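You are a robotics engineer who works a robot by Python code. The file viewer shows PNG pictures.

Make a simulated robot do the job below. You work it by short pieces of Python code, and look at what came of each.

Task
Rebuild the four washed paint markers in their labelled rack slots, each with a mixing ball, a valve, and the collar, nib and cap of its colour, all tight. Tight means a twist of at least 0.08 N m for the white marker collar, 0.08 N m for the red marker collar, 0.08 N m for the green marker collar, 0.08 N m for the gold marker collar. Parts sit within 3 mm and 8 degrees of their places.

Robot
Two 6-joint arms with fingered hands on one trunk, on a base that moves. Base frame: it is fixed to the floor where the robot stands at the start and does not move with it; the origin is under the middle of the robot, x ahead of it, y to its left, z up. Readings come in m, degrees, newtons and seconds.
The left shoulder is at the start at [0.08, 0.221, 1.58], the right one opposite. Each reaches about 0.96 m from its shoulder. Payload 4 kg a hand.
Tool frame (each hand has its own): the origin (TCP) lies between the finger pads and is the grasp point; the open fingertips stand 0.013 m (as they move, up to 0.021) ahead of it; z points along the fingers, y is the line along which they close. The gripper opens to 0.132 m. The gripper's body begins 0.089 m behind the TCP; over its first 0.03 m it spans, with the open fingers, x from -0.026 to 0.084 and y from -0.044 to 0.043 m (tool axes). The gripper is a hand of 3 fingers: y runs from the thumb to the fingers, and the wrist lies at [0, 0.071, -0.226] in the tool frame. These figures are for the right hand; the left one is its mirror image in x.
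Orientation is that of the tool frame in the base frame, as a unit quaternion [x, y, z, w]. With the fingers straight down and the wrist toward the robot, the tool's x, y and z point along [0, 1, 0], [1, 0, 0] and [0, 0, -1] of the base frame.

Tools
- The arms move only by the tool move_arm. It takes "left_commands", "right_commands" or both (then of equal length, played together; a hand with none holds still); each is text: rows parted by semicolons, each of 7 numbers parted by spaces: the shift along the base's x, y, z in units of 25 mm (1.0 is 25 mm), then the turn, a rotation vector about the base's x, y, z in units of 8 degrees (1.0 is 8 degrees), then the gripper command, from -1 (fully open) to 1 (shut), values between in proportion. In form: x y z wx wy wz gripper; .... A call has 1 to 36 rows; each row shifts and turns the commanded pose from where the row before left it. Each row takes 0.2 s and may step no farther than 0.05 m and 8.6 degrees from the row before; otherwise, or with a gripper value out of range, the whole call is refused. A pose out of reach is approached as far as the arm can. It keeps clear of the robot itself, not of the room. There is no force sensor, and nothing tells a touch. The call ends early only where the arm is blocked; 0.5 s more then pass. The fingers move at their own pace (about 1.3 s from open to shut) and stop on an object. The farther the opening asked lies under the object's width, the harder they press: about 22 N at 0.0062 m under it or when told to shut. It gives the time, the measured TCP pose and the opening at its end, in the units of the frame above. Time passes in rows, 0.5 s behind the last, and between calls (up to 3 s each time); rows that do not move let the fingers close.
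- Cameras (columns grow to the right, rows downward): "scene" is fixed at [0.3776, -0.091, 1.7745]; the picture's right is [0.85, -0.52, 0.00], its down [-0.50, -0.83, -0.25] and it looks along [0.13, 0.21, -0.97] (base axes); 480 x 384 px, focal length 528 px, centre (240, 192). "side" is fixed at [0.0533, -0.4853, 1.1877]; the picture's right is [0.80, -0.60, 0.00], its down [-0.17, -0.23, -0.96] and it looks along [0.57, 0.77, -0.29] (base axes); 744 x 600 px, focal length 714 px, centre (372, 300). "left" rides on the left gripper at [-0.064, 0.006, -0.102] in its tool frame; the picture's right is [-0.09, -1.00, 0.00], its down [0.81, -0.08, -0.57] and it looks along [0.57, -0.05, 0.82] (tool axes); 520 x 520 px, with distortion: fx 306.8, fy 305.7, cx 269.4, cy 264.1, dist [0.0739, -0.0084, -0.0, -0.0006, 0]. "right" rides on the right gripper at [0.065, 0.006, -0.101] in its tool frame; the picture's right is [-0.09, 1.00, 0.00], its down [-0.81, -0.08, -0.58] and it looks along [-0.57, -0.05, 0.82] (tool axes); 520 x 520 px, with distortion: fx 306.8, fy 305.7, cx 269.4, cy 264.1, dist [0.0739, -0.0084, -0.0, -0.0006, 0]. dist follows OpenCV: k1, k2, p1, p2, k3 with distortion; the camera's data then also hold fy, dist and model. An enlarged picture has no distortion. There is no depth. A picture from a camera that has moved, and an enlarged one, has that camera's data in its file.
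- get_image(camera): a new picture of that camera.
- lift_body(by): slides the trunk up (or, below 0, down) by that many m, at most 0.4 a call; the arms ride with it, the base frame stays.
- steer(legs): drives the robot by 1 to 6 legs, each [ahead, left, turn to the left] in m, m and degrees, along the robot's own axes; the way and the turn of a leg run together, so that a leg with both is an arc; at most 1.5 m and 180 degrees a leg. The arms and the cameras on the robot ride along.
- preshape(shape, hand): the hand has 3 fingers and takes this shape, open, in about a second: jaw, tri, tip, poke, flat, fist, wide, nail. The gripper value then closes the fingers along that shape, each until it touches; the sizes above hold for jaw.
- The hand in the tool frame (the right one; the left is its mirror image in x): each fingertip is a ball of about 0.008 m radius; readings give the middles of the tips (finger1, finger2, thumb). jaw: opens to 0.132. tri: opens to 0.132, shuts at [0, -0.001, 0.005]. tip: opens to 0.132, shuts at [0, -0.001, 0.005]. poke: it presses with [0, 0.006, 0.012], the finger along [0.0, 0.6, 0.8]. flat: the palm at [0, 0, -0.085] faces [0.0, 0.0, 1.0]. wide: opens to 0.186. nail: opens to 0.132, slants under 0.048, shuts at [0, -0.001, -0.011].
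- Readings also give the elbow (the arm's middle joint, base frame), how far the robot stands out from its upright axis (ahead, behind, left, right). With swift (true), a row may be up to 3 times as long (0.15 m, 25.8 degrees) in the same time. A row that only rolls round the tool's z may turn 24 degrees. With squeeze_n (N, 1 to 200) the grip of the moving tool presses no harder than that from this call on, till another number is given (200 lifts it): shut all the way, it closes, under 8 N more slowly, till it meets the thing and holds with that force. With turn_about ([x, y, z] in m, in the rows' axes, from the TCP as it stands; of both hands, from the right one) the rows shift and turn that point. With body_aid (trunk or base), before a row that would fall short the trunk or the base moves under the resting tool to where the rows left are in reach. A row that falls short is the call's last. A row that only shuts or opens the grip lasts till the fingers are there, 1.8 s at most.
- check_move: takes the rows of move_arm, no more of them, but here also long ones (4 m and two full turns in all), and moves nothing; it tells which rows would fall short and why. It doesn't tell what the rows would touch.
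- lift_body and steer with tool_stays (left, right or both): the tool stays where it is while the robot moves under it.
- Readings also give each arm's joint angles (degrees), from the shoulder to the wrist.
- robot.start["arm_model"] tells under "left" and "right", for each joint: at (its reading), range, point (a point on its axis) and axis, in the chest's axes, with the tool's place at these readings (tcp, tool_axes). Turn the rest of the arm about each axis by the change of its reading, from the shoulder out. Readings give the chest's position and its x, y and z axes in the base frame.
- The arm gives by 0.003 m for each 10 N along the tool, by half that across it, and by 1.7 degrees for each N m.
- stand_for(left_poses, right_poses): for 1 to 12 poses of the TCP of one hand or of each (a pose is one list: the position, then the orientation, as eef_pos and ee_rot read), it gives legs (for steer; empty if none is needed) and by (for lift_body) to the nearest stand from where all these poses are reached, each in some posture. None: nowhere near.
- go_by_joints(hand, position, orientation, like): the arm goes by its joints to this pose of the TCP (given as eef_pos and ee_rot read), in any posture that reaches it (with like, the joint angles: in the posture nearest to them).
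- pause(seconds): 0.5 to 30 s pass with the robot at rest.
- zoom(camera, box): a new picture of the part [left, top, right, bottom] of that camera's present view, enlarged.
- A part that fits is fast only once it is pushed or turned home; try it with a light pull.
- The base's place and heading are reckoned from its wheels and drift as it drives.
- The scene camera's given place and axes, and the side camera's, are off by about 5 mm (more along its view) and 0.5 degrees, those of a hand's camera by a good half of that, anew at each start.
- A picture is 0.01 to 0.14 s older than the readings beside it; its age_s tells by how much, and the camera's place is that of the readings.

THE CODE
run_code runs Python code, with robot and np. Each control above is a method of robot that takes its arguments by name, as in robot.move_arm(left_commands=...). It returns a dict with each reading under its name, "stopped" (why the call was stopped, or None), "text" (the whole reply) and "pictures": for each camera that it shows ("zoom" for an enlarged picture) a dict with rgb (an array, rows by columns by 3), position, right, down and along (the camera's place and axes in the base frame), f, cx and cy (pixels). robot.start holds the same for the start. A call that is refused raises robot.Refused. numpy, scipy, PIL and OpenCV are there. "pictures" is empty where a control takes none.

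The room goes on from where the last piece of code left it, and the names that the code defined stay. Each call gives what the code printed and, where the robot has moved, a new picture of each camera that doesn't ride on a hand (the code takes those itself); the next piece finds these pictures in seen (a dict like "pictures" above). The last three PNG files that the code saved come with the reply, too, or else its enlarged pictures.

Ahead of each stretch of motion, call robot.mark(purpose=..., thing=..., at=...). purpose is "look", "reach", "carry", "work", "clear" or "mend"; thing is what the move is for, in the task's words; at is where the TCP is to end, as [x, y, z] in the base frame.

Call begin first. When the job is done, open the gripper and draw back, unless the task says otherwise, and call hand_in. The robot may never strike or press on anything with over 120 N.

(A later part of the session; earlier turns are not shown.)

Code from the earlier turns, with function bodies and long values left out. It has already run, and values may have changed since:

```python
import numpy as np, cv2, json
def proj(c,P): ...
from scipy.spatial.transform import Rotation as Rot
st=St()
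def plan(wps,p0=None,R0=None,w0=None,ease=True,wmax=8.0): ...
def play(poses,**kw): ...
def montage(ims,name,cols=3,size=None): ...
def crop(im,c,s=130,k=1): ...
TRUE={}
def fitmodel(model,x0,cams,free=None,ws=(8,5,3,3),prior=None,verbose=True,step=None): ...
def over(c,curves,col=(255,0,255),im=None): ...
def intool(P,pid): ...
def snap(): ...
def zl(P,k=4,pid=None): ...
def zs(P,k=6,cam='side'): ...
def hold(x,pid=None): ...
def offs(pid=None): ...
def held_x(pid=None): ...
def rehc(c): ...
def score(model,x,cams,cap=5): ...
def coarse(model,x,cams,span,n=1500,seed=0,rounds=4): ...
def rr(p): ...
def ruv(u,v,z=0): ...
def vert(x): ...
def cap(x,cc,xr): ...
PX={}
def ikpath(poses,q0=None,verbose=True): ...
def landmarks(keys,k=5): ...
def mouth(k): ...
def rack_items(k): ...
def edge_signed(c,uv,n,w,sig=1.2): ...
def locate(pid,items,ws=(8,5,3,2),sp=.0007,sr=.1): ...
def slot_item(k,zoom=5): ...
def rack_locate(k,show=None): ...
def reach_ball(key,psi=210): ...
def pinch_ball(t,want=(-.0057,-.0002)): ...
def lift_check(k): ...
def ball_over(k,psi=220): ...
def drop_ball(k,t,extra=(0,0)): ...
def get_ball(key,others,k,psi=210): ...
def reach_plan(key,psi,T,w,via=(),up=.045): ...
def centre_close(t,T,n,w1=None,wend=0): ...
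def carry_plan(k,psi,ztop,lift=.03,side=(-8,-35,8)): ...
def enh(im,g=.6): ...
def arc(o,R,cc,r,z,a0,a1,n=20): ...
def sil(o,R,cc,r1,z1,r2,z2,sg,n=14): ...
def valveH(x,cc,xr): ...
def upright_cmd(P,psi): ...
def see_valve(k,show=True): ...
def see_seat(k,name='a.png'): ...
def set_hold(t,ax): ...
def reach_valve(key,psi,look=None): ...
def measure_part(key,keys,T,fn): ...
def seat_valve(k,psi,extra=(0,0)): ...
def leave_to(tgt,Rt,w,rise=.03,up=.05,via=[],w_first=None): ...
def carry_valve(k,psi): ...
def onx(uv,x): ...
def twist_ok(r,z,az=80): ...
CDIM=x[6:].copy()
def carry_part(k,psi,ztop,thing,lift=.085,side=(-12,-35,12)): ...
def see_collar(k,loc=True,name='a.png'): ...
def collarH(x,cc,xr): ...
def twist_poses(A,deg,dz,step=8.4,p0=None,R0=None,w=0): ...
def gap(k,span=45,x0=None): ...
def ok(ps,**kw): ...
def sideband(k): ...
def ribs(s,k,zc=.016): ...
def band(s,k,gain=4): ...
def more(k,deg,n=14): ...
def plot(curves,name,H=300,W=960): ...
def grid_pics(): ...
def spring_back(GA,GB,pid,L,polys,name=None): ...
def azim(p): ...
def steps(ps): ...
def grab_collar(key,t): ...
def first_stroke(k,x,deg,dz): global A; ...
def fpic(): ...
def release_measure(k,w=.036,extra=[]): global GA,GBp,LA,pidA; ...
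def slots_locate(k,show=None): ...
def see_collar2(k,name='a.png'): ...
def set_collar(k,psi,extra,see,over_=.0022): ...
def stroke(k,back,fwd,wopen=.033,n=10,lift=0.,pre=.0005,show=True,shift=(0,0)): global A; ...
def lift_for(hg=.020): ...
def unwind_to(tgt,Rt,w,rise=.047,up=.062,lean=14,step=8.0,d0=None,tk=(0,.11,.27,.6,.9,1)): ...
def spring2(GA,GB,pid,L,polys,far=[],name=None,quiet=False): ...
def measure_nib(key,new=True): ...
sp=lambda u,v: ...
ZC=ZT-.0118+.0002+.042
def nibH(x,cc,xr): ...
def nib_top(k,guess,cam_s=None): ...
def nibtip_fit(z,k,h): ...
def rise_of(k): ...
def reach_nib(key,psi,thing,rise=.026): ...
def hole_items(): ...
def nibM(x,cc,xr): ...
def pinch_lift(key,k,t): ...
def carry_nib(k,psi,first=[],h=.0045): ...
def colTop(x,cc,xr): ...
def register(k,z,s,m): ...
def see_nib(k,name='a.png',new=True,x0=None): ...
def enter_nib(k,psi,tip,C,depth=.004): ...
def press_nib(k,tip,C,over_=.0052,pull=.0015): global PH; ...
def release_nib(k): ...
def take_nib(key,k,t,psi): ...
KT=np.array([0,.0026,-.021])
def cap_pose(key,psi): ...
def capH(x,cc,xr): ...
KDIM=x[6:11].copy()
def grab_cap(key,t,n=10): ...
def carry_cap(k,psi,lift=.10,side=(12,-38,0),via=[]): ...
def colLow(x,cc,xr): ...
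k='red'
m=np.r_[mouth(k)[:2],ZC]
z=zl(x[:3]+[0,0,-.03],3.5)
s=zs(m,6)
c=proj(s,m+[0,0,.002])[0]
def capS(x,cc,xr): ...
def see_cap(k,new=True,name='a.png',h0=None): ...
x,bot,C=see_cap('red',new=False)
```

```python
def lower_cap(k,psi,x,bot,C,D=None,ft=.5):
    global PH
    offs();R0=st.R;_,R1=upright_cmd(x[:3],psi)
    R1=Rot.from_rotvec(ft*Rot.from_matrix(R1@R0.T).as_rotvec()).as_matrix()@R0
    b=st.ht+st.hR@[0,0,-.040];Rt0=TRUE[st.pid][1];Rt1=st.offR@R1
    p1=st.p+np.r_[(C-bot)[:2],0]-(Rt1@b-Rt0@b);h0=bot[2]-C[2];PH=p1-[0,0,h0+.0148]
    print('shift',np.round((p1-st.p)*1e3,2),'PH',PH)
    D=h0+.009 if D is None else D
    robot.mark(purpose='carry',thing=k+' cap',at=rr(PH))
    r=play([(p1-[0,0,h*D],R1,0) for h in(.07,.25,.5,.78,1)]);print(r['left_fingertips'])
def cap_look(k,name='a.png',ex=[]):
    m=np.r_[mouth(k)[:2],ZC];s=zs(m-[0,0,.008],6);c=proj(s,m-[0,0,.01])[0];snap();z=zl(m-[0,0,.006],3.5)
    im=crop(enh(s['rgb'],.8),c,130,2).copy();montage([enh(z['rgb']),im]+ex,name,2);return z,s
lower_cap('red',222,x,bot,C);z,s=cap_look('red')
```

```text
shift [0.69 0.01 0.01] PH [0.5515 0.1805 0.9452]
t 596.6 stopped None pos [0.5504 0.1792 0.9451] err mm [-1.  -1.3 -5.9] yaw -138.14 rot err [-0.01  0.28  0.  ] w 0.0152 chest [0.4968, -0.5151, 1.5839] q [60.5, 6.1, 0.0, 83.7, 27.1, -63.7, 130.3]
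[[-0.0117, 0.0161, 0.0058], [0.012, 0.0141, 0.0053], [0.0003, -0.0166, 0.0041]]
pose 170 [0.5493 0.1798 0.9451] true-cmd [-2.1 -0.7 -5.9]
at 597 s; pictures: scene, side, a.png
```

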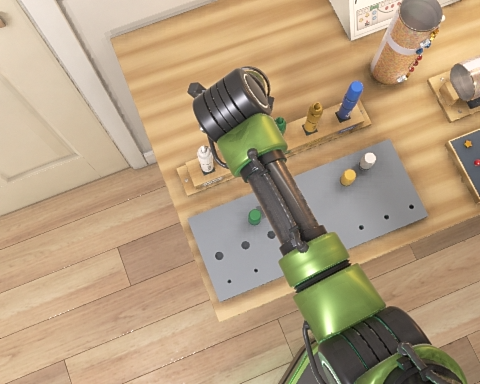

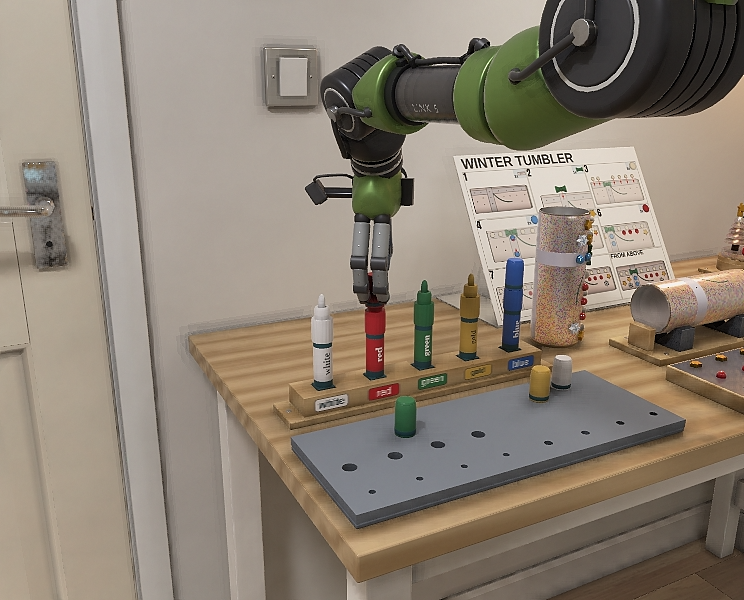

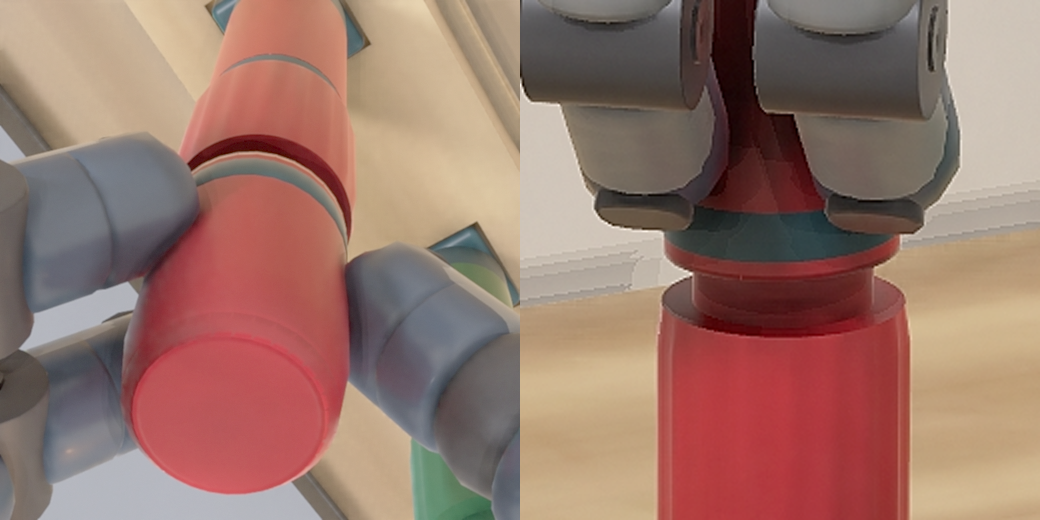

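```python
robot.mark(purpose='work',thing='red cap',at=rr(PH-[0,0,.0055]))
r=play([(PH+[0,0,h],st.R,0) for h in(.003,.0005,-.0015,-.0035,-.0055,-.0055)],squeeze_n=14);print(r['left_fingertips'])
mb=np.r_[mouth('blue')[:2],ZC];sb=zs(mb-[0,0,.008],6);BLUE=crop(enh(sb['rgb'],.8),proj(sb,mb-[0,0,.01])[0],130,2)
z,s=cap_look('red',ex=[BLUE])
```

```text
t 597.9 stopped None pos [0.5503 0.181  0.9395] err mm [-1.1  0.5 -0.2] yaw -138.14 rot err [ 0.14  0.33 -0.  ] w 0.0165 chest [0.4957, -0.518, 1.584] q [60.5, 6.6, 0.0, 81.8, 27.4, -62.3, 129.5]
[[-0.0117, 0.0161, 0.0058], [0.012, 0.0141, 0.0053], [0.0002, -0.0143, 0.003]]
pose 171 [0.5499 0.1812 0.9387] true-cmd [-1.5  0.6 -1. ]
at 598 s; pictures: scene, side, a.png
```

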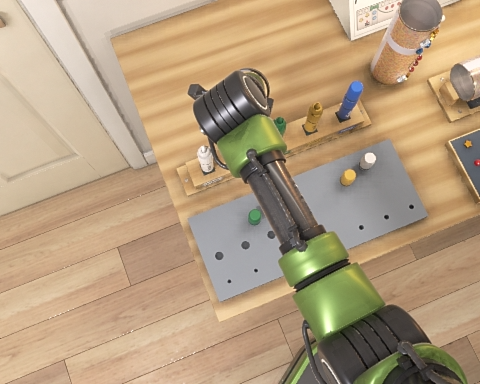

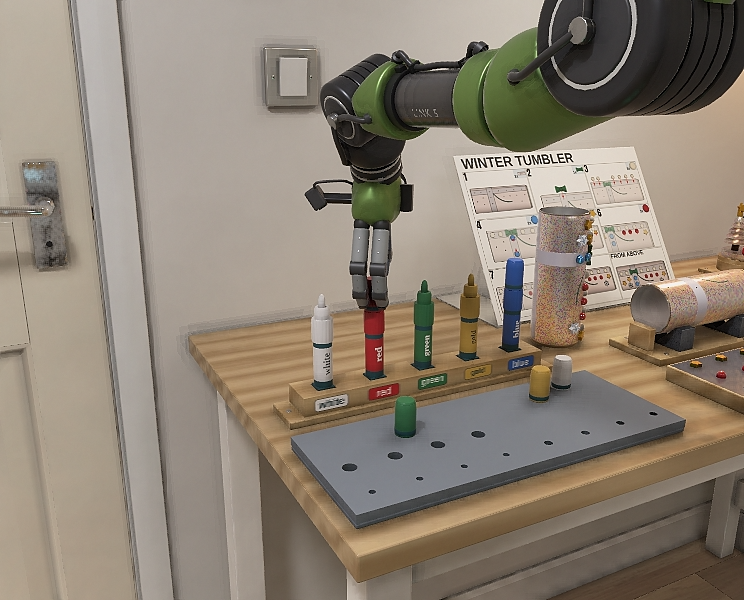

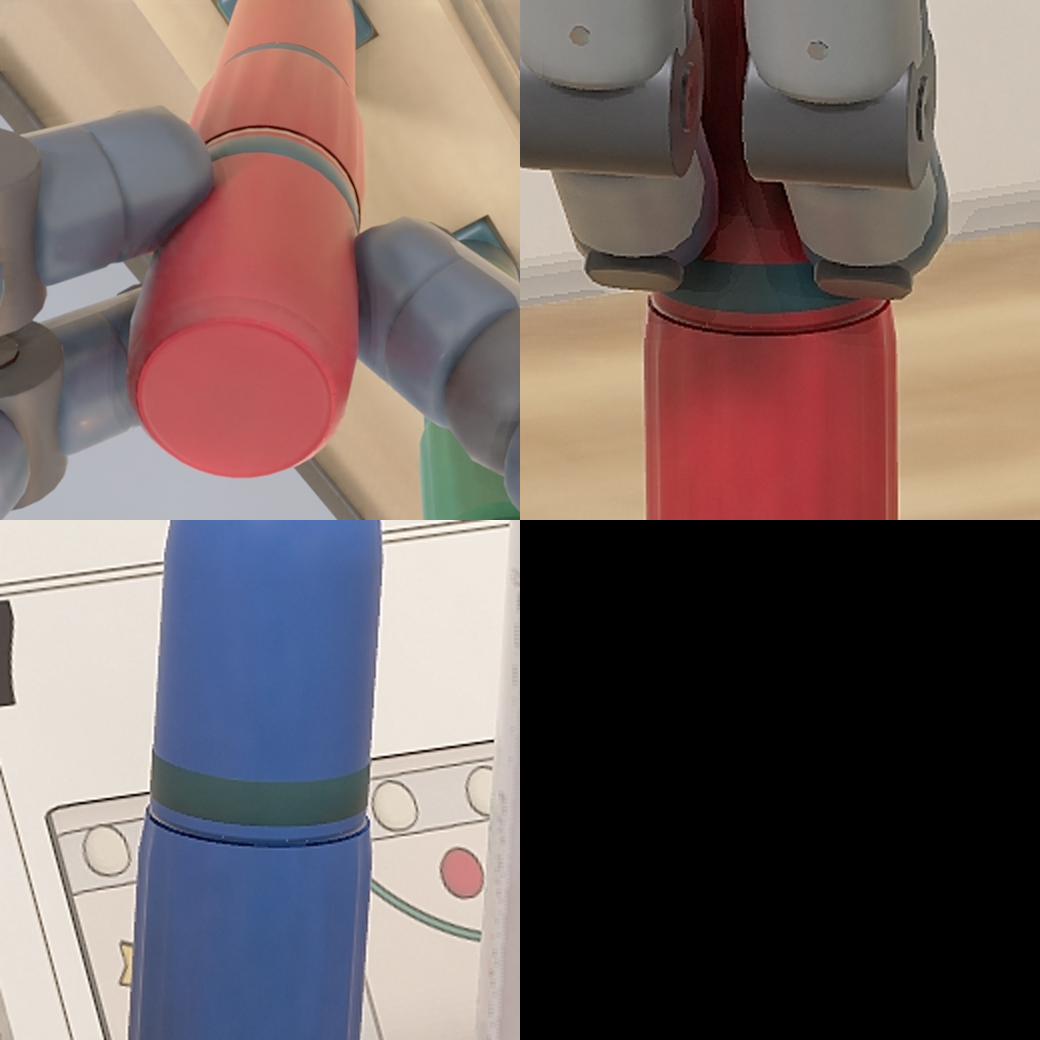

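```python
def rise_z(k):
    m=mouth(k);s=zs(m+[0,0,-.008],6);I=np.eye(3);e=np.array(s['right']);e[2]=0;e/=np.linalg.norm(e)
    def mb(y,cc,yr):
        o=m+e*y[0]+[0,0,y[1]];return [arc(o,I,cc,.0115,-.0178,-60,60),arc(o,I,cc,.0127,-.0116,-50,50),sil(o,I,cc,.0115,-.022,.0115,-.034,1),sil(o,I,cc,.0115,-.022,.0115,-.034,-1)]
    y=max([np.array([a,h]) for h in np.arange(-.001,.005,.0003) for a in np.arange(-.0015,.0016,.0005)],key=lambda y:score(mb,y,[s]))
    y=fitmodel(mb,y,[s],ws=(4,3),verbose=False);print(k,'barrel sideways, rise mm',np.round(y*1e3,2));return y
rise_z('red')
r=play([(PH+[0,0,h],st.R,0) for h in(-.002,.001,.003,.003)]);rise_z('red');z,s=cap_look('red')
```

```text
red barrel sideways, rise mm [-0.55  0.03]
t 599.2 stopped None pos [0.551  0.1801 0.9445] err mm [-0.4 -0.4 -3.7] yaw -138.14 rot err [-0.16  0.22  0.01] w 0.016 chest [0.4964, -0.5146, 1.5837] q [60.6, 6.2, 0.0, 83.1, 27.2, -63.3, 130.0]
red barrel sideways, rise mm [-0.34  2.48]
pose 172 [0.5507 0.1804 0.9434] true-cmd [-0.8 -0.1 -4.7]
at 599 s; pictures: scene, side, a.png
```

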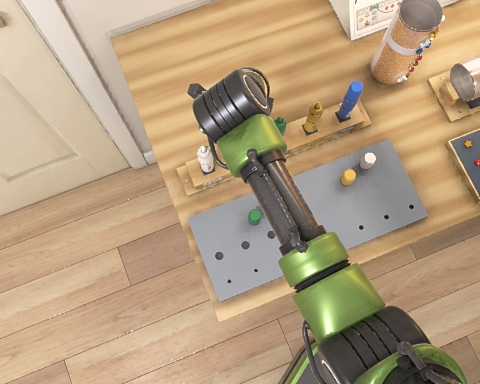

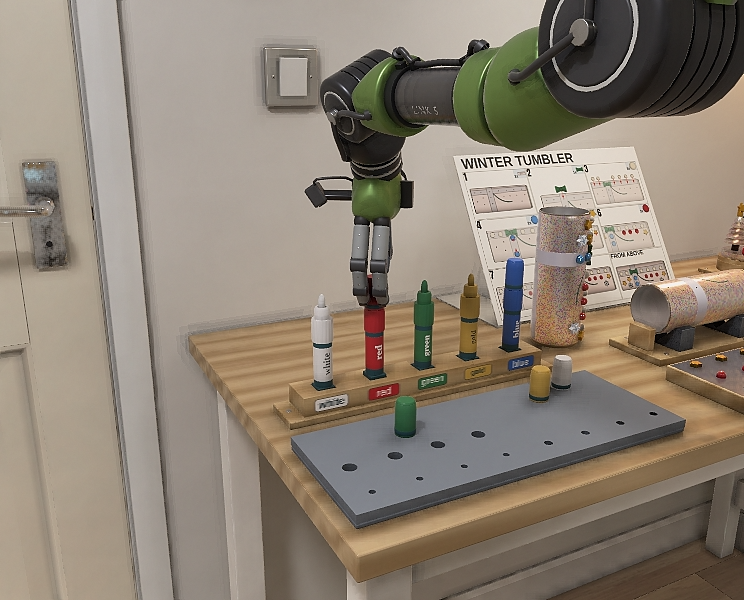

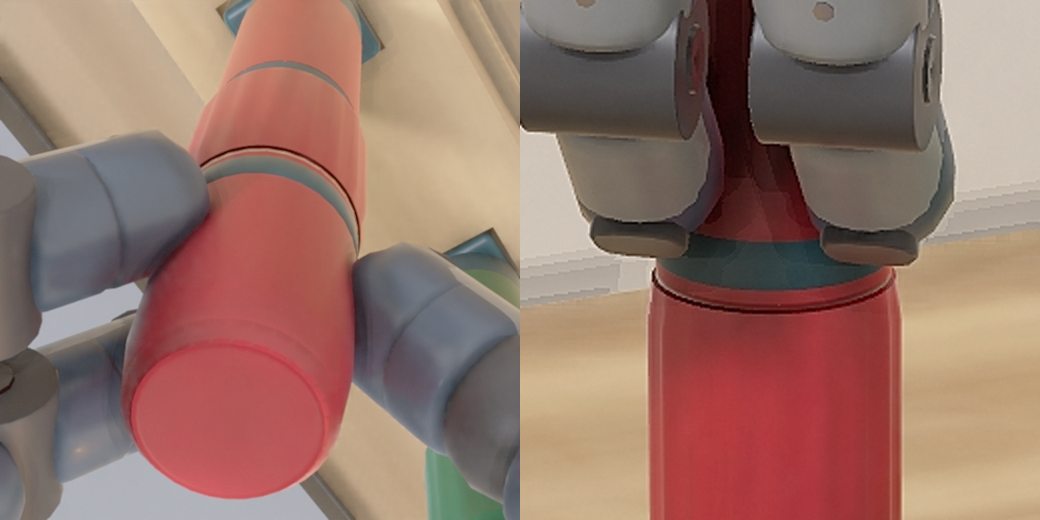

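```python
CAPS_LEFT=['capgreen','capgold','capwhite'];TOPS={'white':.9495,'red':.9595,'green':.9495,'gold':.9495,'blue':.9595}
def hand_balls(w):
    a=w/2+.009;B=[]
    ch=[(a,.005,.0085),(a+.003,-.006,.009),(a+.010,-.016,.011),(a+.016,-.030,.011),(a+.023,-.045,.012),(a+.015,-.07,.013)]
    for y,z_,r_ in ch:
        B+=[(.012,y,z_,r_),(-.012,y,z_,r_),(0,-y,z_,r_)]
    B+=[(-.066,.006,-.104,.021),(-.04,0,-.11,.02),(0,0,-.125,.04)]
    return np.array(B)
def clearance(ps,held=False,skip=()):
    obs={k:(mouth(k)[:2],.013 if TOPS[k]>.955 else .013,TOPS[k]) for k in TOPS};obs.update({k:(PX[k][:2],.012,.8565) for k in CAPS_LEFT})
    best={};prev=(st.p,st.R,st.w)
    for i,(p,R,w) in enumerate(ps):
        for f in(.25,.5,.75,1):
            pp=prev[0]+f*(p-prev[0])+st.off;RR=Rot.from_rotvec(f*Rot.from_matrix(R@prev[1].T).as_rotvec()).as_matrix()@prev[1];B=hand_balls(max(prev[2]+f*(w-prev[2]),.016))
            if held: B=np.r_[B,[np.r_[st.ht+st.hR@[0,0,-h],.012] for h in(.012,.028)]]
            P=pp+B[:,:3]@RR.T
            for k,(c,r_,top) in obs.items():
                if k in skip: continue
                dr=np.linalg.norm(P[:,:2]-c,axis=1)-r_;dz=P[:,2]-top
                d=np.where((dr>0)&(dz>0),np.hypot(dr,dz),np.maximum(dr,dz))-B[:,3];j=d.argmin()
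                if k not in best or d[j]<best[k][0]: best[k]=(d[j],i,j)
        prev=(p,R,w)
    print({k:(round(v[0]*1e3,1),v[1],int(v[2])) for k,v in best.items() if v[0]<.03})
def release_cap(k):
    p=PH+[0,0,.0006];robot.mark(purpose='clear',thing=k+' cap',at=rr(p));TOPS[k]=.9595
    r=play([(p,st.R,0),(p,st.R,.036)]);return r
release_cap('red');rise_z('red');snap();offs()
tgt,Rt=cap_pose('capgreen',222)
ps=leave_to(tgt,Rt,.036,rise=.045,up=.06);print(np.array([p for p,_,_ in ps]));ikpath(ps);clearance(ps);print(ok(ps))
z,s=cap_look('red')
```

```text
t 600.7 stopped None pos [0.5517 0.1805 0.9402] err mm [ 0.3 -0.  -5.6] yaw -138.14 rot err [-0.16  0.22  0.01] w 0.0358 chest [0.4964, -0.5144, 1.5837] q [60.5, 6.3, 0.0, 82.7, 27.3, -62.9, 129.9]
red barrel sideways, rise mm [0.3  0.03]
pose 173 [0.551  0.1804 0.9404] true-cmd [-0.5 -0.1 -5.4]
[[0.5515 0.1805 0.9534]
 [0.5515 0.1805 0.9673]
 [0.5513 0.1801 0.9812]
 [0.5451 0.1642 0.9908]
 [0.534  0.1358 0.9815]
 [0.5239 0.1099 0.9531]
 [0.514  0.0845 0.9243]
 [0.5076 0.0683 0.8944]
 [0.5062 0.0646 0.875 ]
 [0.506  0.0642 0.8552]
 [0.506  0.0642 0.845 ]
 [0.506  0.0642 0.8414]
 [0.506  0.0642 0.8414]]
ik err 0.0000 min [ 60. -10.   0.  81.  26. -71. 114.] max [ 67.   6.   0.  98.  35. -53. 134.] dq [2. 4. 0. 5. 2. 4. 4.]
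{'white': (np.float64(22.1), 0, 7), 'red': (np.float64(5.3), 0, 1), 'capgreen': (np.float64(7.7), 9, 2)}
True
pose 174 [0.551  0.1804 0.9404] true-cmd [-0.5 -0.1 -5.4]
at 601 s; pictures: scene, side, a.png
```

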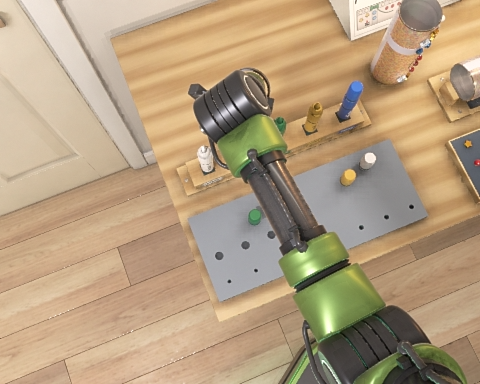

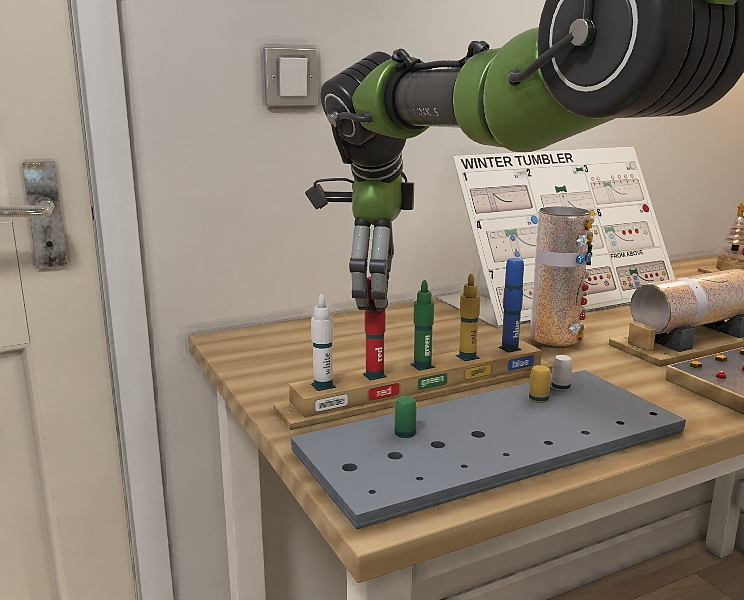

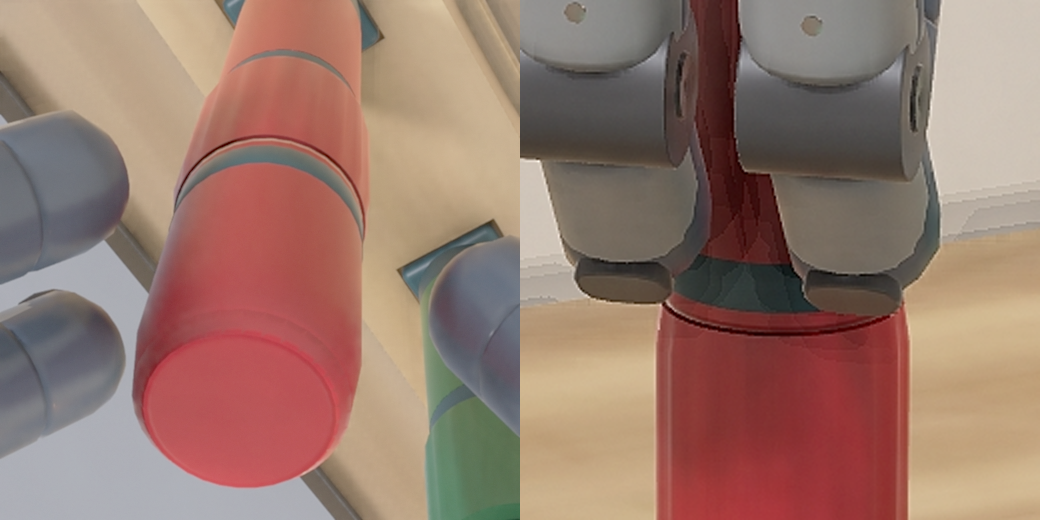

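```python
def measure_cap(key,lm=[]):
    snap();o=PX[key][:3];z=zl(o+[0,0,-.018],4);z['sil']=1;xx=np.r_[o,0,0,0,KDIM]
    it=[(z,capH(xx,z,xx))]+landmarks(lm)+hole_items()[:4]
    locate(st.pid,it,ws=(14,9,5,3,2));z=rehc(z);z['sil']=1
    x=fitmodel(capH,xx,[z],free=[0,1],ws=(5,3,2),prior=[.001]*11);t=intool(x[:3],st.pid);print(key,'in tool mm',np.round(t*1e3,2),st.last['left_fingertips'])
    s=zs(o+[0,0,-.02],6)
    montage([over(z,capH(x,z,x),(0,255,255),im=enh(z['rgb'])),crop(over(s,cap(PX[key],s,PX[key]),(0,255,255)),proj(s,o+[0,0,-.02])[0],173,1.5)],'a.png',2);return t
st.off=np.array([-.0007,-.0008,-.0047]);tgt,Rt=cap_pose('capgreen',222)
ps=leave_to(tgt,Rt,.036,rise=.045,up=.06)
robot.mark(purpose='reach',thing='green cap',at=rr(tgt));r=play(ps);t=measure_cap('capgreen')
```

```text
t 603.4 stopped None pos [0.5066 0.0644 0.834 ] err mm [ 0.3 -0.5 -6.7] yaw -137.73 rot err [-0.25  0.2   0.29] w 0.0355 chest [0.4962, -0.5162, 1.5827] q [67.1, -7.2, 0.0, 79.1, 35.8, -51.7, 113.1]
pose 175 [0.5065 0.0646 0.8346] true-cmd [ 0.2 -0.3 -6.1]
locate 175 [ 0.16 -0.64 -0.01] [ 0.03 -0.2   0.02] med 0.46 inl 0.70 n 275 true-cmd [ 0.38 -0.96 -6.1 ] [-0.22 -0.    0.37]
    left n 115 / 128 med 0.45 inl 0.77
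capgreen in tool mm [ -0.81   2.99 -21.89] [[-0.0126, 0.0259, 0.0048], [0.0125, 0.027, 0.005], [-0.0003, -0.028, 0.0038]]
at 603 s; pictures: scene, side, a.png
```

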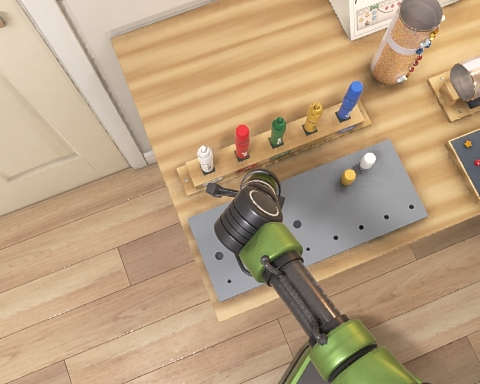

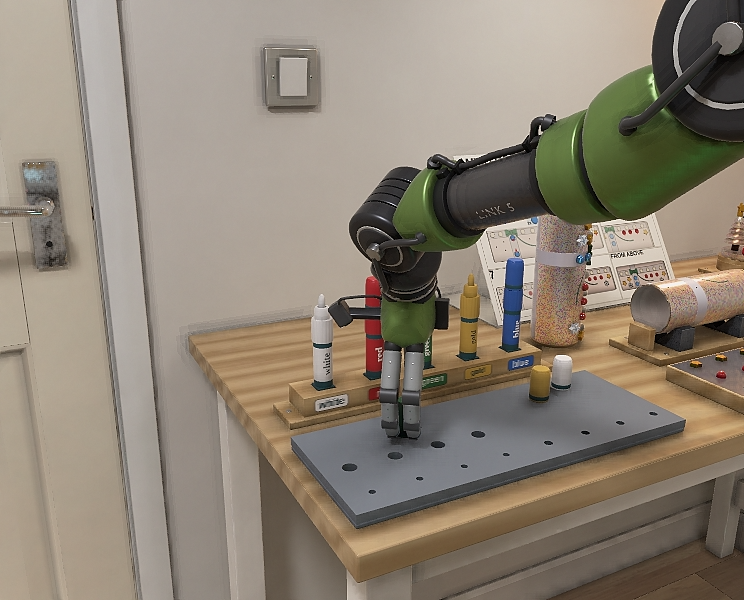

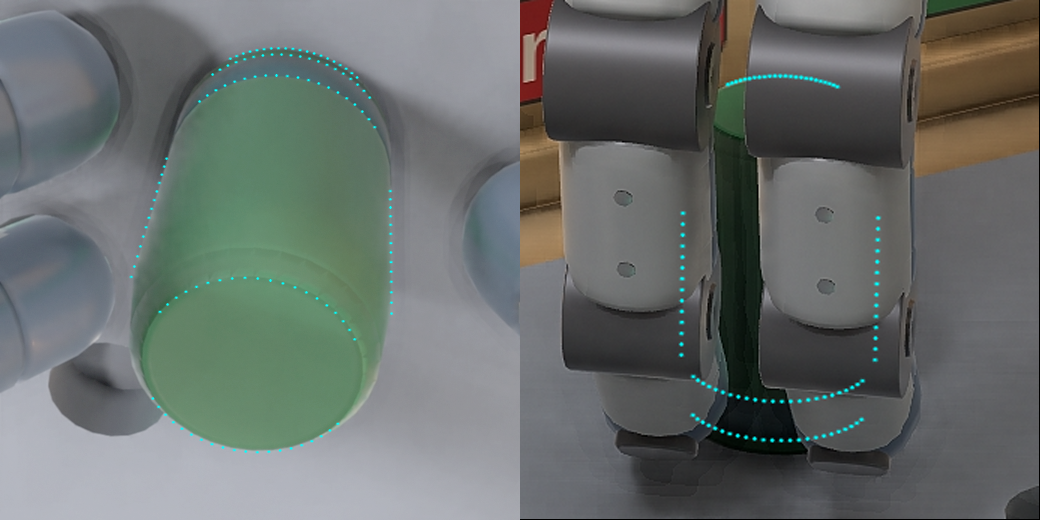

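```python
def grab_cap(key,t,n=10):
    r=centre_close(t,np.r_[KT[:2],np.clip(t[2],-.0205,-.019)],n,w1=.029);snap();z=zl(PX[key][:3]+[0,0,-.018],4)
    x=fitmodel(capH,np.r_[PX[key][:3],0,0,0,KDIM],[z],free=[0,1,2,3,4],ws=(10,6,3,2),prior=[.002,.002,.0007,3,3]+[1]*6);hold(x);print(np.round(x[:5],4),np.round(st.ht*1e3,2),np.round(st.hR[:,2],3))
    st.h0=np.r_[st.ht,st.hR[:2,2]];s=zs(x[:3]+[0,0,-.02],6);CAPS_LEFT.remove(key)
    montage([over(z,capH(x,z,x),(0,255,255),im=enh(z['rgb'])),crop(over(s,capH(x,s,x),(0,255,255),im=enh(s['rgb'],.7)),proj(s,x[:3]+[0,0,-.02])[0],173,1.5)],'a.png',2)
grab_cap('capgreen',t)
def cap_path(k,psi,lift=.10,side=(12,-38,0),via=[],hov=.0055):
    offs();st.off[2]=min(st.off[2],-.0052);m=mouth(k);tgt,Rt=upright_cmd(np.r_[m[:2],ZC+hov+.040],psi)
    ps=plan([dict(p=st.p+[0,0,.012],v=.008),dict(p=st.p+[0,0,lift],v=.025,r=.035)]+via+[dict(p=tgt+ruv(*side)+[0,0,.03],R=Rt,v=.035,r=.02),dict(p=tgt+[0,0,.026],v=.018,r=.006),dict(p=tgt+[0,0,.012],v=.008),dict(p=tgt,v=.008)]);ps+=[ps[-1]]
    print(np.round((np.array([p for p,_,_ in ps])-tgt)*1e3,1));ikpath(ps);clearance(ps[:-4],held=True);print(ok(ps));return ps
ps=cap_path('green',222,side=(-22,-34,0))
```

```text
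shift [-0.78  0.39  1.4 ]
t 604.9 stopped None pos [0.5056 0.0639 0.8358] err mm [ 0.1 -1.4 -6.3] yaw -137.73 rot err [-0.25  0.2   0.29] w 0.0162 chest [0.4963, -0.5161, 1.5826] q [67.4, -7.4, 0.0, 79.5, 35.7, -52.0, 113.1]
[[-0.0118, 0.0172, 0.0051], [0.0124, 0.0177, 0.0052], [0.0004, -0.0151, 0.003]]
pose 176 [0.5052 0.0644 0.8364] true-cmd [-0.3 -0.9 -5.6]
    left n 97 / 100 med 0.25 inl 0.92
[ 0.5029  0.0613  0.8571  0.8337 -0.0421] [  0.81   4.88 -20.46] [ 0.013  0.066 -0.998]
[[-114.5 -105.4 -118.5]
 [-114.5 -105.4 -110.4]
 [-114.5 -105.4  -86. ]
 [-114.5 -105.4  -61.6]
 [-112.  -103.3  -37.5]
 [ -98.4  -91.5  -14.2]
 [ -75.2  -71.4    1. ]
 [ -51.7  -51.    15.2]
 [ -28.   -29.8   27.3]
 [ -15.5  -16.9   28.2]
 [  -3.7   -4.    26.5]
 [   0.     0.    19.2]
 [   0.     0.    11.3]
 [   0.     0.     3.5]
 [   0.     0.     0. ]
 [   0.     0.     0. ]]
ik err 0.0000 min [ 51. -11.   0.  82.  22. -70. 115.] max [ 67.   7.   0. 101.  35. -54. 143.] dq [4. 4. 0. 5. 2. 4. 5.]
{'green': (np.float64(9.6), 11, 22)}
True
at 605 s; pictures: scene, side, a.png
```

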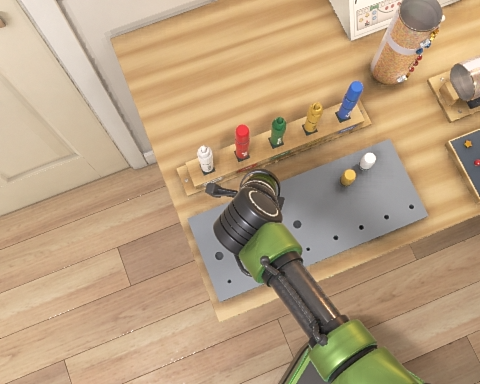

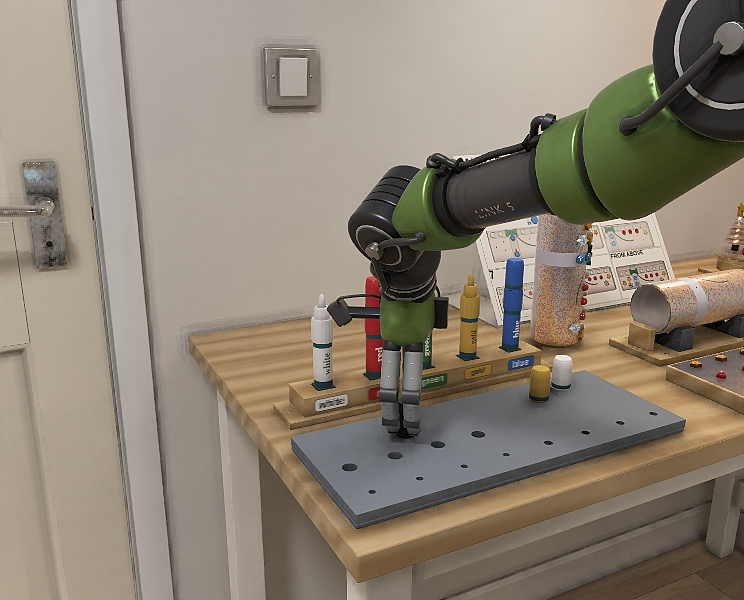

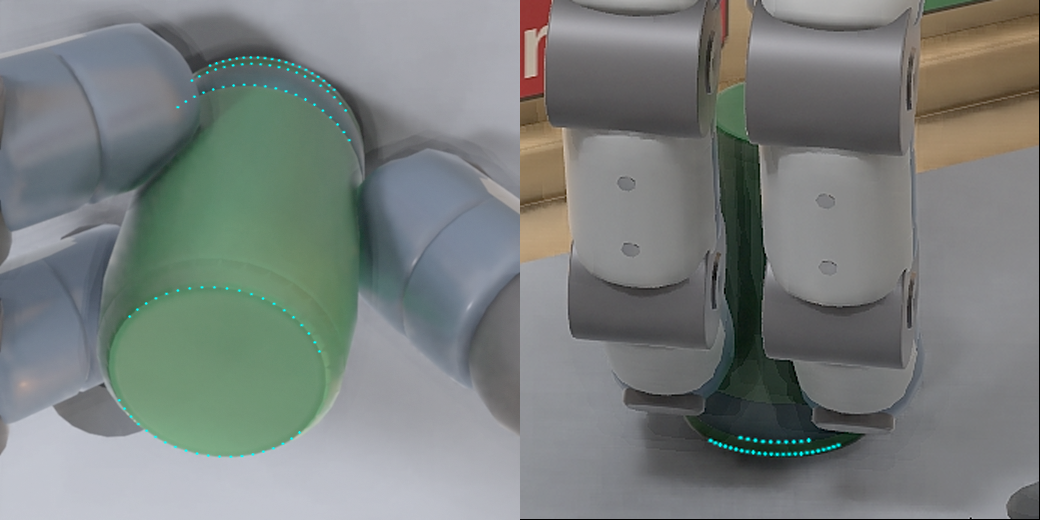

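```python
robot.mark(purpose='carry',thing='green cap',at=rr(ps[-1][0]));r=play(ps);print(r['left_fingertips'])
x,bot,C=see_cap('green')
```

```text
t 608.3 stopped None pos [0.6201 0.171  0.9597] err mm [ 0.2  0.3 -5.2] yaw -138.24 rot err [-0.3   0.16  0.07] w 0.0164 chest [0.4964, -0.5161, 1.585] q [51.4, 6.8, 0.0, 85.2, 22.6, -62.8, 141.0]
[[-0.0117, 0.0156, 0.0049], [0.0118, 0.0171, 0.0051], [0.0004, -0.0151, 0.003]]
pose 177 [0.6196 0.1707 0.9598] true-cmd [-0.4 -0.  -5. ]
locate 177 [ 0.02 -0.6  -0.22] [-0.02  0.01  0.03] med 0.24 inl 1.00 n 97 true-cmd [-0.33 -0.61 -5.24] [-0.3   0.19  0.15]
    left n 153 / 160 med 0.31 inl 0.82
    side n 143 / 150 med 0.27 inl 0.76
hand [-0.62  0.02 -0.75] collar [-0.5   0.18  0.  ] side [0.3  0.33]
cap tilt [-0.26 -0.35] bottom-collar top mm [-0.03 -0.2   5.2 ] ht [  0.87   5.07 -20.48] [ 0.006  0.068 -0.998]
at 608 s; pictures: scene, side, a.png
```

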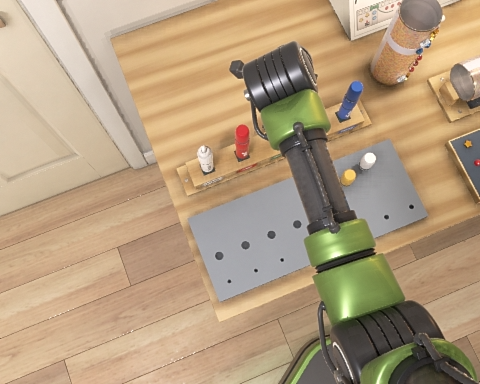

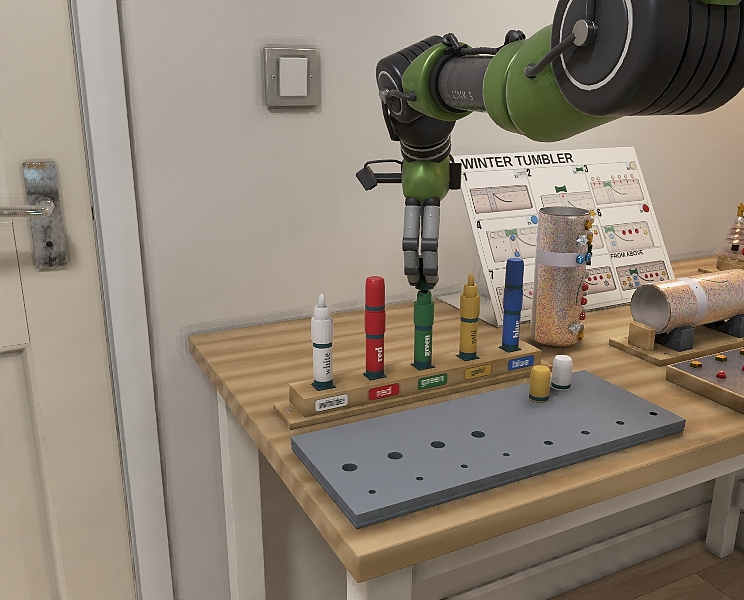

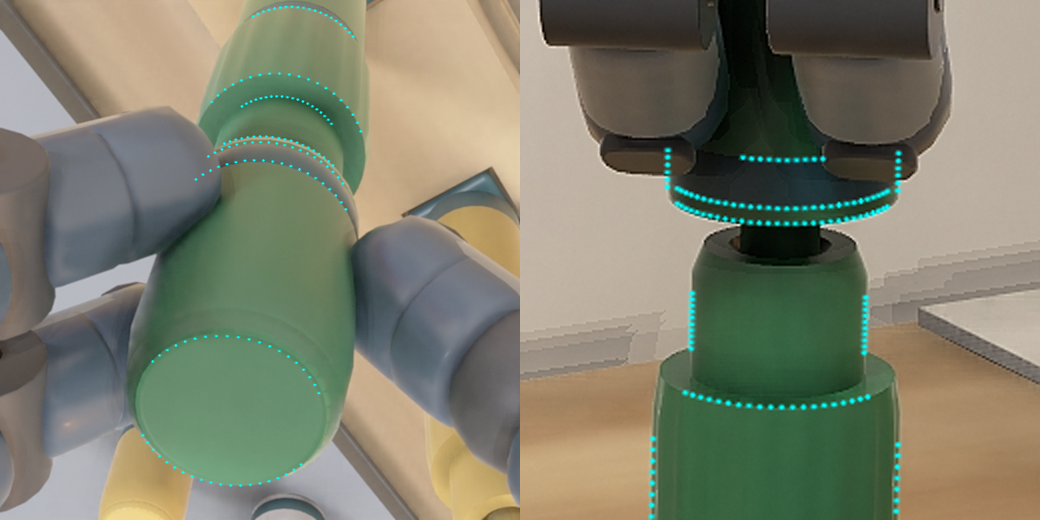

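```python
def press_cap(k,psi,x,bot,C,ft=.5,over_=.0058):
    global PH
    offs();R0=st.R;_,R1=upright_cmd(x[:3],psi)
    rv=Rot.from_matrix(R1@R0.T).as_rotvec();R1=Rot.from_rotvec(ft*rv).as_matrix()@R0 if np.degrees(np.linalg.norm(rv))>1 else R0
    b=st.ht+st.hR@[0,0,-.040];Rt0=TRUE[st.pid][1];Rt1=st.offR@R1
    p1=st.p+np.r_[(C-bot)[:2],0]-(Rt1@b-Rt0@b);h0=bot[2]-C[2];D=h0+.0148;PH=p1-[0,0,D]
    print('shift',np.round((p1-st.p)*1e3,2),'PH',PH)
    robot.mark(purpose='work',thing=k+' cap',at=rr(PH-[0,0,over_]))
    r=play([(PH+[0,0,h],R1,0) for h in(D-.0012,D-.004,D-.008,.007,.003,.0003,-.002,-.004,-over_,-over_)],squeeze_n=14);print(r['left_fingertips'])
    rise_z(k);return cap_look(k)
z,s=press_cap('green',222,x,bot,C)
```

```text
shift [0.03 0.2  0.  ] PH [0.62   0.1709 0.9449]
t 610.5 stopped None pos [0.6204 0.1725 0.9388] err mm [ 0.5  1.6 -0.3] yaw -138.14 rot err [0.06 0.12 0.17] w 0.0165 chest [0.496, -0.5172, 1.5834] q [51.3, 7.5, 0.0, 80.7, 23.4, -59.1, 139.4]
[[-0.012, 0.0152, 0.0053], [0.0123, 0.0165, 0.0045], [0.0004, -0.0148, 0.0032]]
green barrel sideways, rise mm [-0.2   0.18]
pose 178 [0.6196 0.1724 0.9385] true-cmd [-0.3  1.5 -0.5]
at 610 s; pictures: scene, side, a.png
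```

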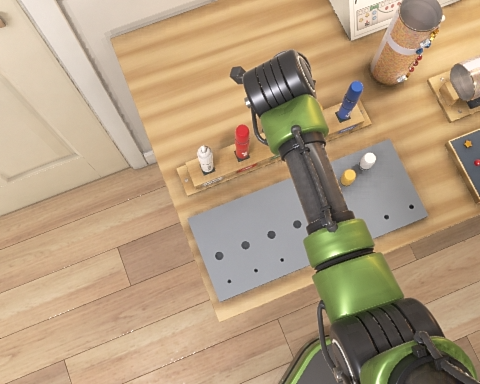

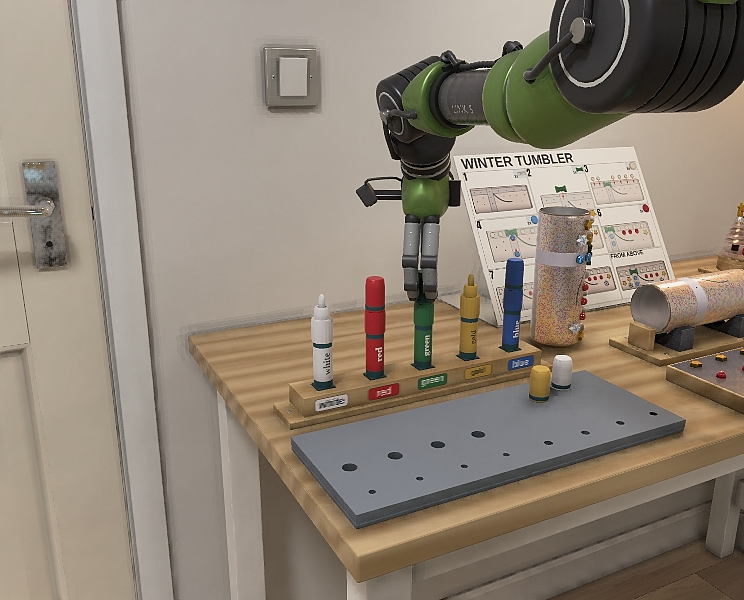

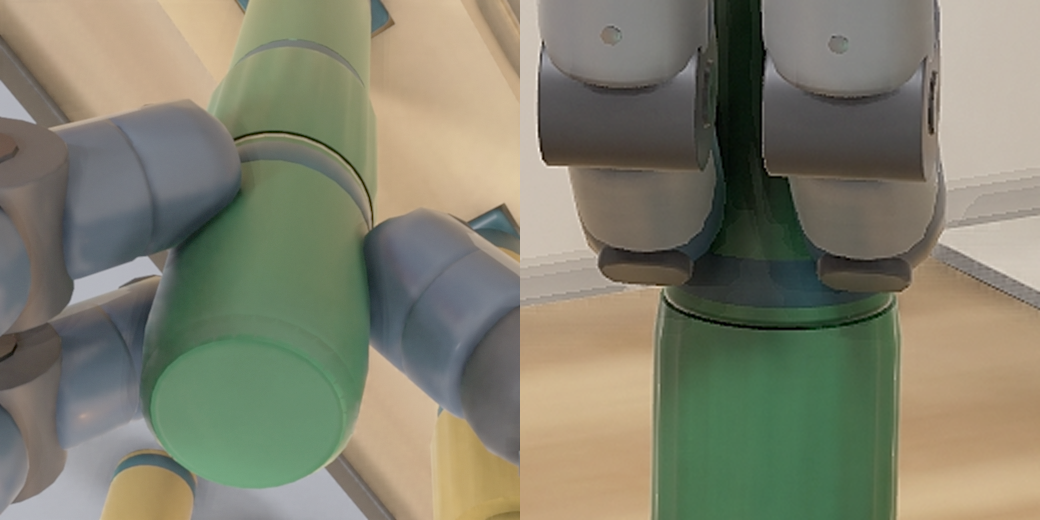

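```python
def pull_cap(k,h=.0028):
    r=play([(PH+[0,0,a],st.R,0) for a in(-.002,.001,h,h)]);y=rise_z(k);cap_look(k);return y
y=pull_cap('green');offs()
for psi in(222,226,230,234):
    tgt,Rt=cap_pose('capgold',psi);ps=leave_to(tgt,Rt,.034,rise=.045,up=.06);print(psi);ikpath(ps);clearance(ps,skip=('green',))
```

```text
t 611.4 stopped None pos [0.6201 0.1691 0.9431] err mm [ 0.1 -1.8 -4.6] yaw -138.24 rot err [-0.05  0.17  0.07] w 0.0162 chest [0.4972, -0.5167, 1.5854] q [51.4, 7.0, 0.0, 82.1, 23.2, -60.0, 139.7]
green barrel sideways, rise mm [-0.    1.64]
pose 179 [0.6198 0.1696 0.9425] true-cmd [-0.2 -1.3 -5.1]
222
ik err 0.0000 min [ 33.  -6.   0.  76.  13. -67. 141.] max [ 51.   7.   0.  95.  23. -38. 158.] dq [4. 3. 0. 4. 2. 5. 3.]
{'red': (np.float64(23.2), 0, 7), 'gold': (np.float64(19.5), 5, 2), 'capgold': (np.float64(6.7), 10, 2), 'capwhite': (np.float64(5.0), 11, 8)}
226
ik err 0.0000 min [ 32.  -6.   0.  76.  10. -67. 141.] max [ 51.   7.   0.  95.  23. -37. 164.] dq [4. 3. 0. 4. 3. 5. 5.]
{'red': (np.float64(23.2), 0, 7), 'gold': (np.float64(19.5), 5, 2), 'capgold': (np.float64(6.7), 10, 2), 'capwhite': (np.float64(7.7), 11, 8)}
230
ik err 0.0000 min [ 31.  -6.   0.  76.   6. -67. 141.] max [ 51.   7.   0.  95.  23. -36. 171.] dq [4. 3. 0. 4. 4. 5. 7.]
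{'red': (np.float64(23.2), 0, 7), 'gold': (np.float64(19.4), 5, 2), 'capgold': (np.float64(6.7), 10, 2), 'capwhite': (np.float64(10.4), 11, 8)}
234
ik err 0.0439 min [ 32.  -6.   0.  76.   6. -67. 141.] max [ 51.   7.   0.  95.  23. -36. 172.] dq [5. 3. 0. 4. 5. 6. 9.]
{'red': (np.float64(23.2), 0, 7), 'gold': (np.float64(19.4), 5, 2), 'capgold': (np.float64(6.7), 10, 2), 'capwhite': (np.float64(13.0), 11, 8)}
at 611 s; pictures: scene, side, a.png
```

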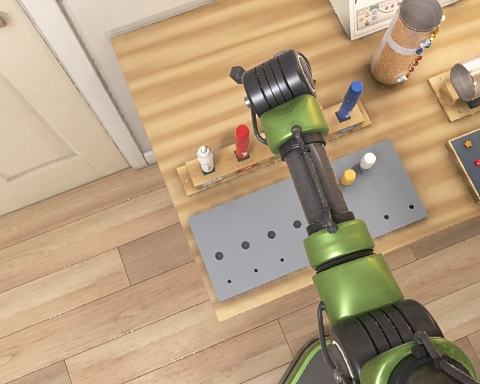

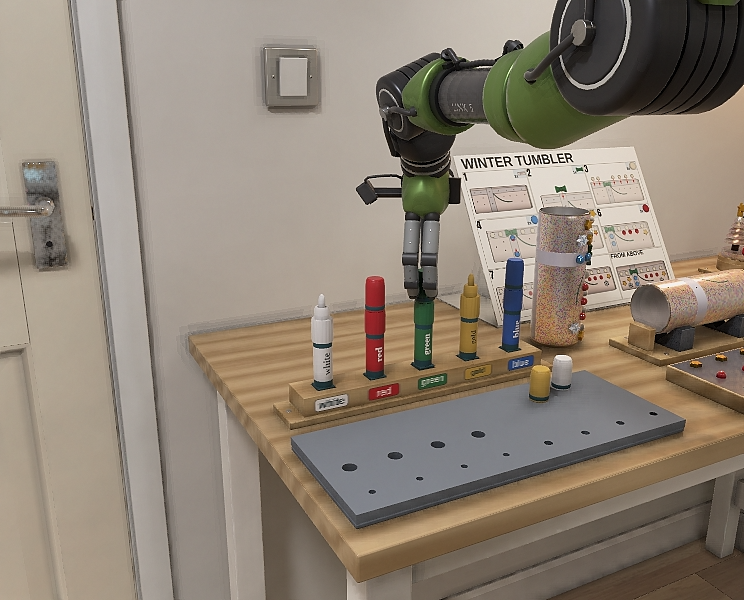

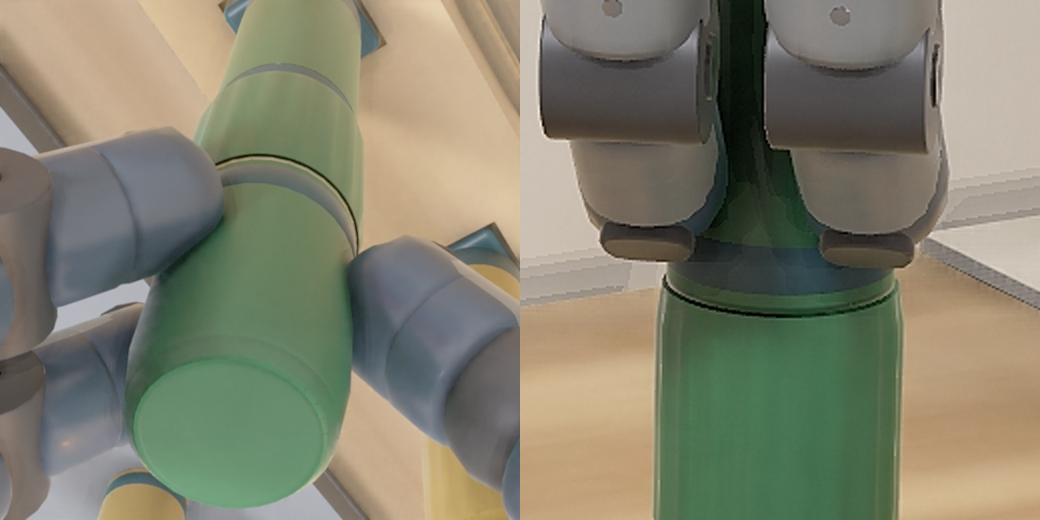

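```python
release_cap('green');rise_z('green');snap();offs()
st.off=np.array([-.0005,-.0009,-.0046]);tgt,Rt=cap_pose('capgold',225)
ps=leave_to(tgt+[0,0,.0005],Rt,.034,rise=.045,up=.06);ikpath(ps);clearance(ps)
if ok(ps):
    robot.mark(purpose='reach',thing='gold cap',at=rr(tgt));r=play(ps);t=measure_cap('capgold')
```

```text
t 612.7 stopped None pos [0.6183 0.169  0.9402] err mm [-1.7 -1.9 -5.3] yaw -138.14 rot err [-0.2   0.11  0.18] w 0.0372 chest [0.4972, -0.5167, 1.5854] q [51.5, 7.0, 0.0, 81.7, 23.4, -59.8, 139.5]
green barrel sideways, rise mm [-0.1  -0.05]
pose 180 [0.6182 0.1694 0.9396] true-cmd [-1.8 -1.5 -5.8]
ik err 0.0000 min [ 32.  -6.   0.  76.  10. -67. 140.] max [ 51.   7.   0.  95.  23. -37. 163.] dq [4. 3. 0. 4. 3. 5. 5.]
{'red': (np.float64(19.0), 0, 7), 'green': (np.float64(4.8), 0, 0), 'gold': (np.float64(10.0), 5, 2), 'capgold': (np.float64(6.7), 10, 2), 'capwhite': (np.float64(7.0), 11, 8)}
t 615.7 stopped None pos [0.6929 0.0368 0.8359] err mm [-0.9 -1.2 -5. ] yaw -135.01 rot err [-0.27  0.01  0.13] w 0.0356 chest [0.497, -0.5169, 1.5833] q [32.4, -3.6, 0.0, 75.7, 12.4, -36.2, 160.5]
pose 181 [0.6926 0.0377 0.8358] true-cmd [-1.2 -0.3 -5.1]
locate 181 [ 0.28 -0.2  -0.32] [-0.    0.   -0.08] med 0.23 inl 0.95 n 167 true-cmd [-0.91 -0.49 -5.41] [-0.33  0.07  0.08]
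    left n 127 / 128 med 0.14 inl 0.94
capgold in tool mm [  0.63   2.61 -20.81] [[-0.0125, 0.0254, 0.0049], [0.0131, 0.0258, 0.0054], [0.0003, -0.0269, 0.004]]
at 616 s; pictures: scene, side, a.png
```

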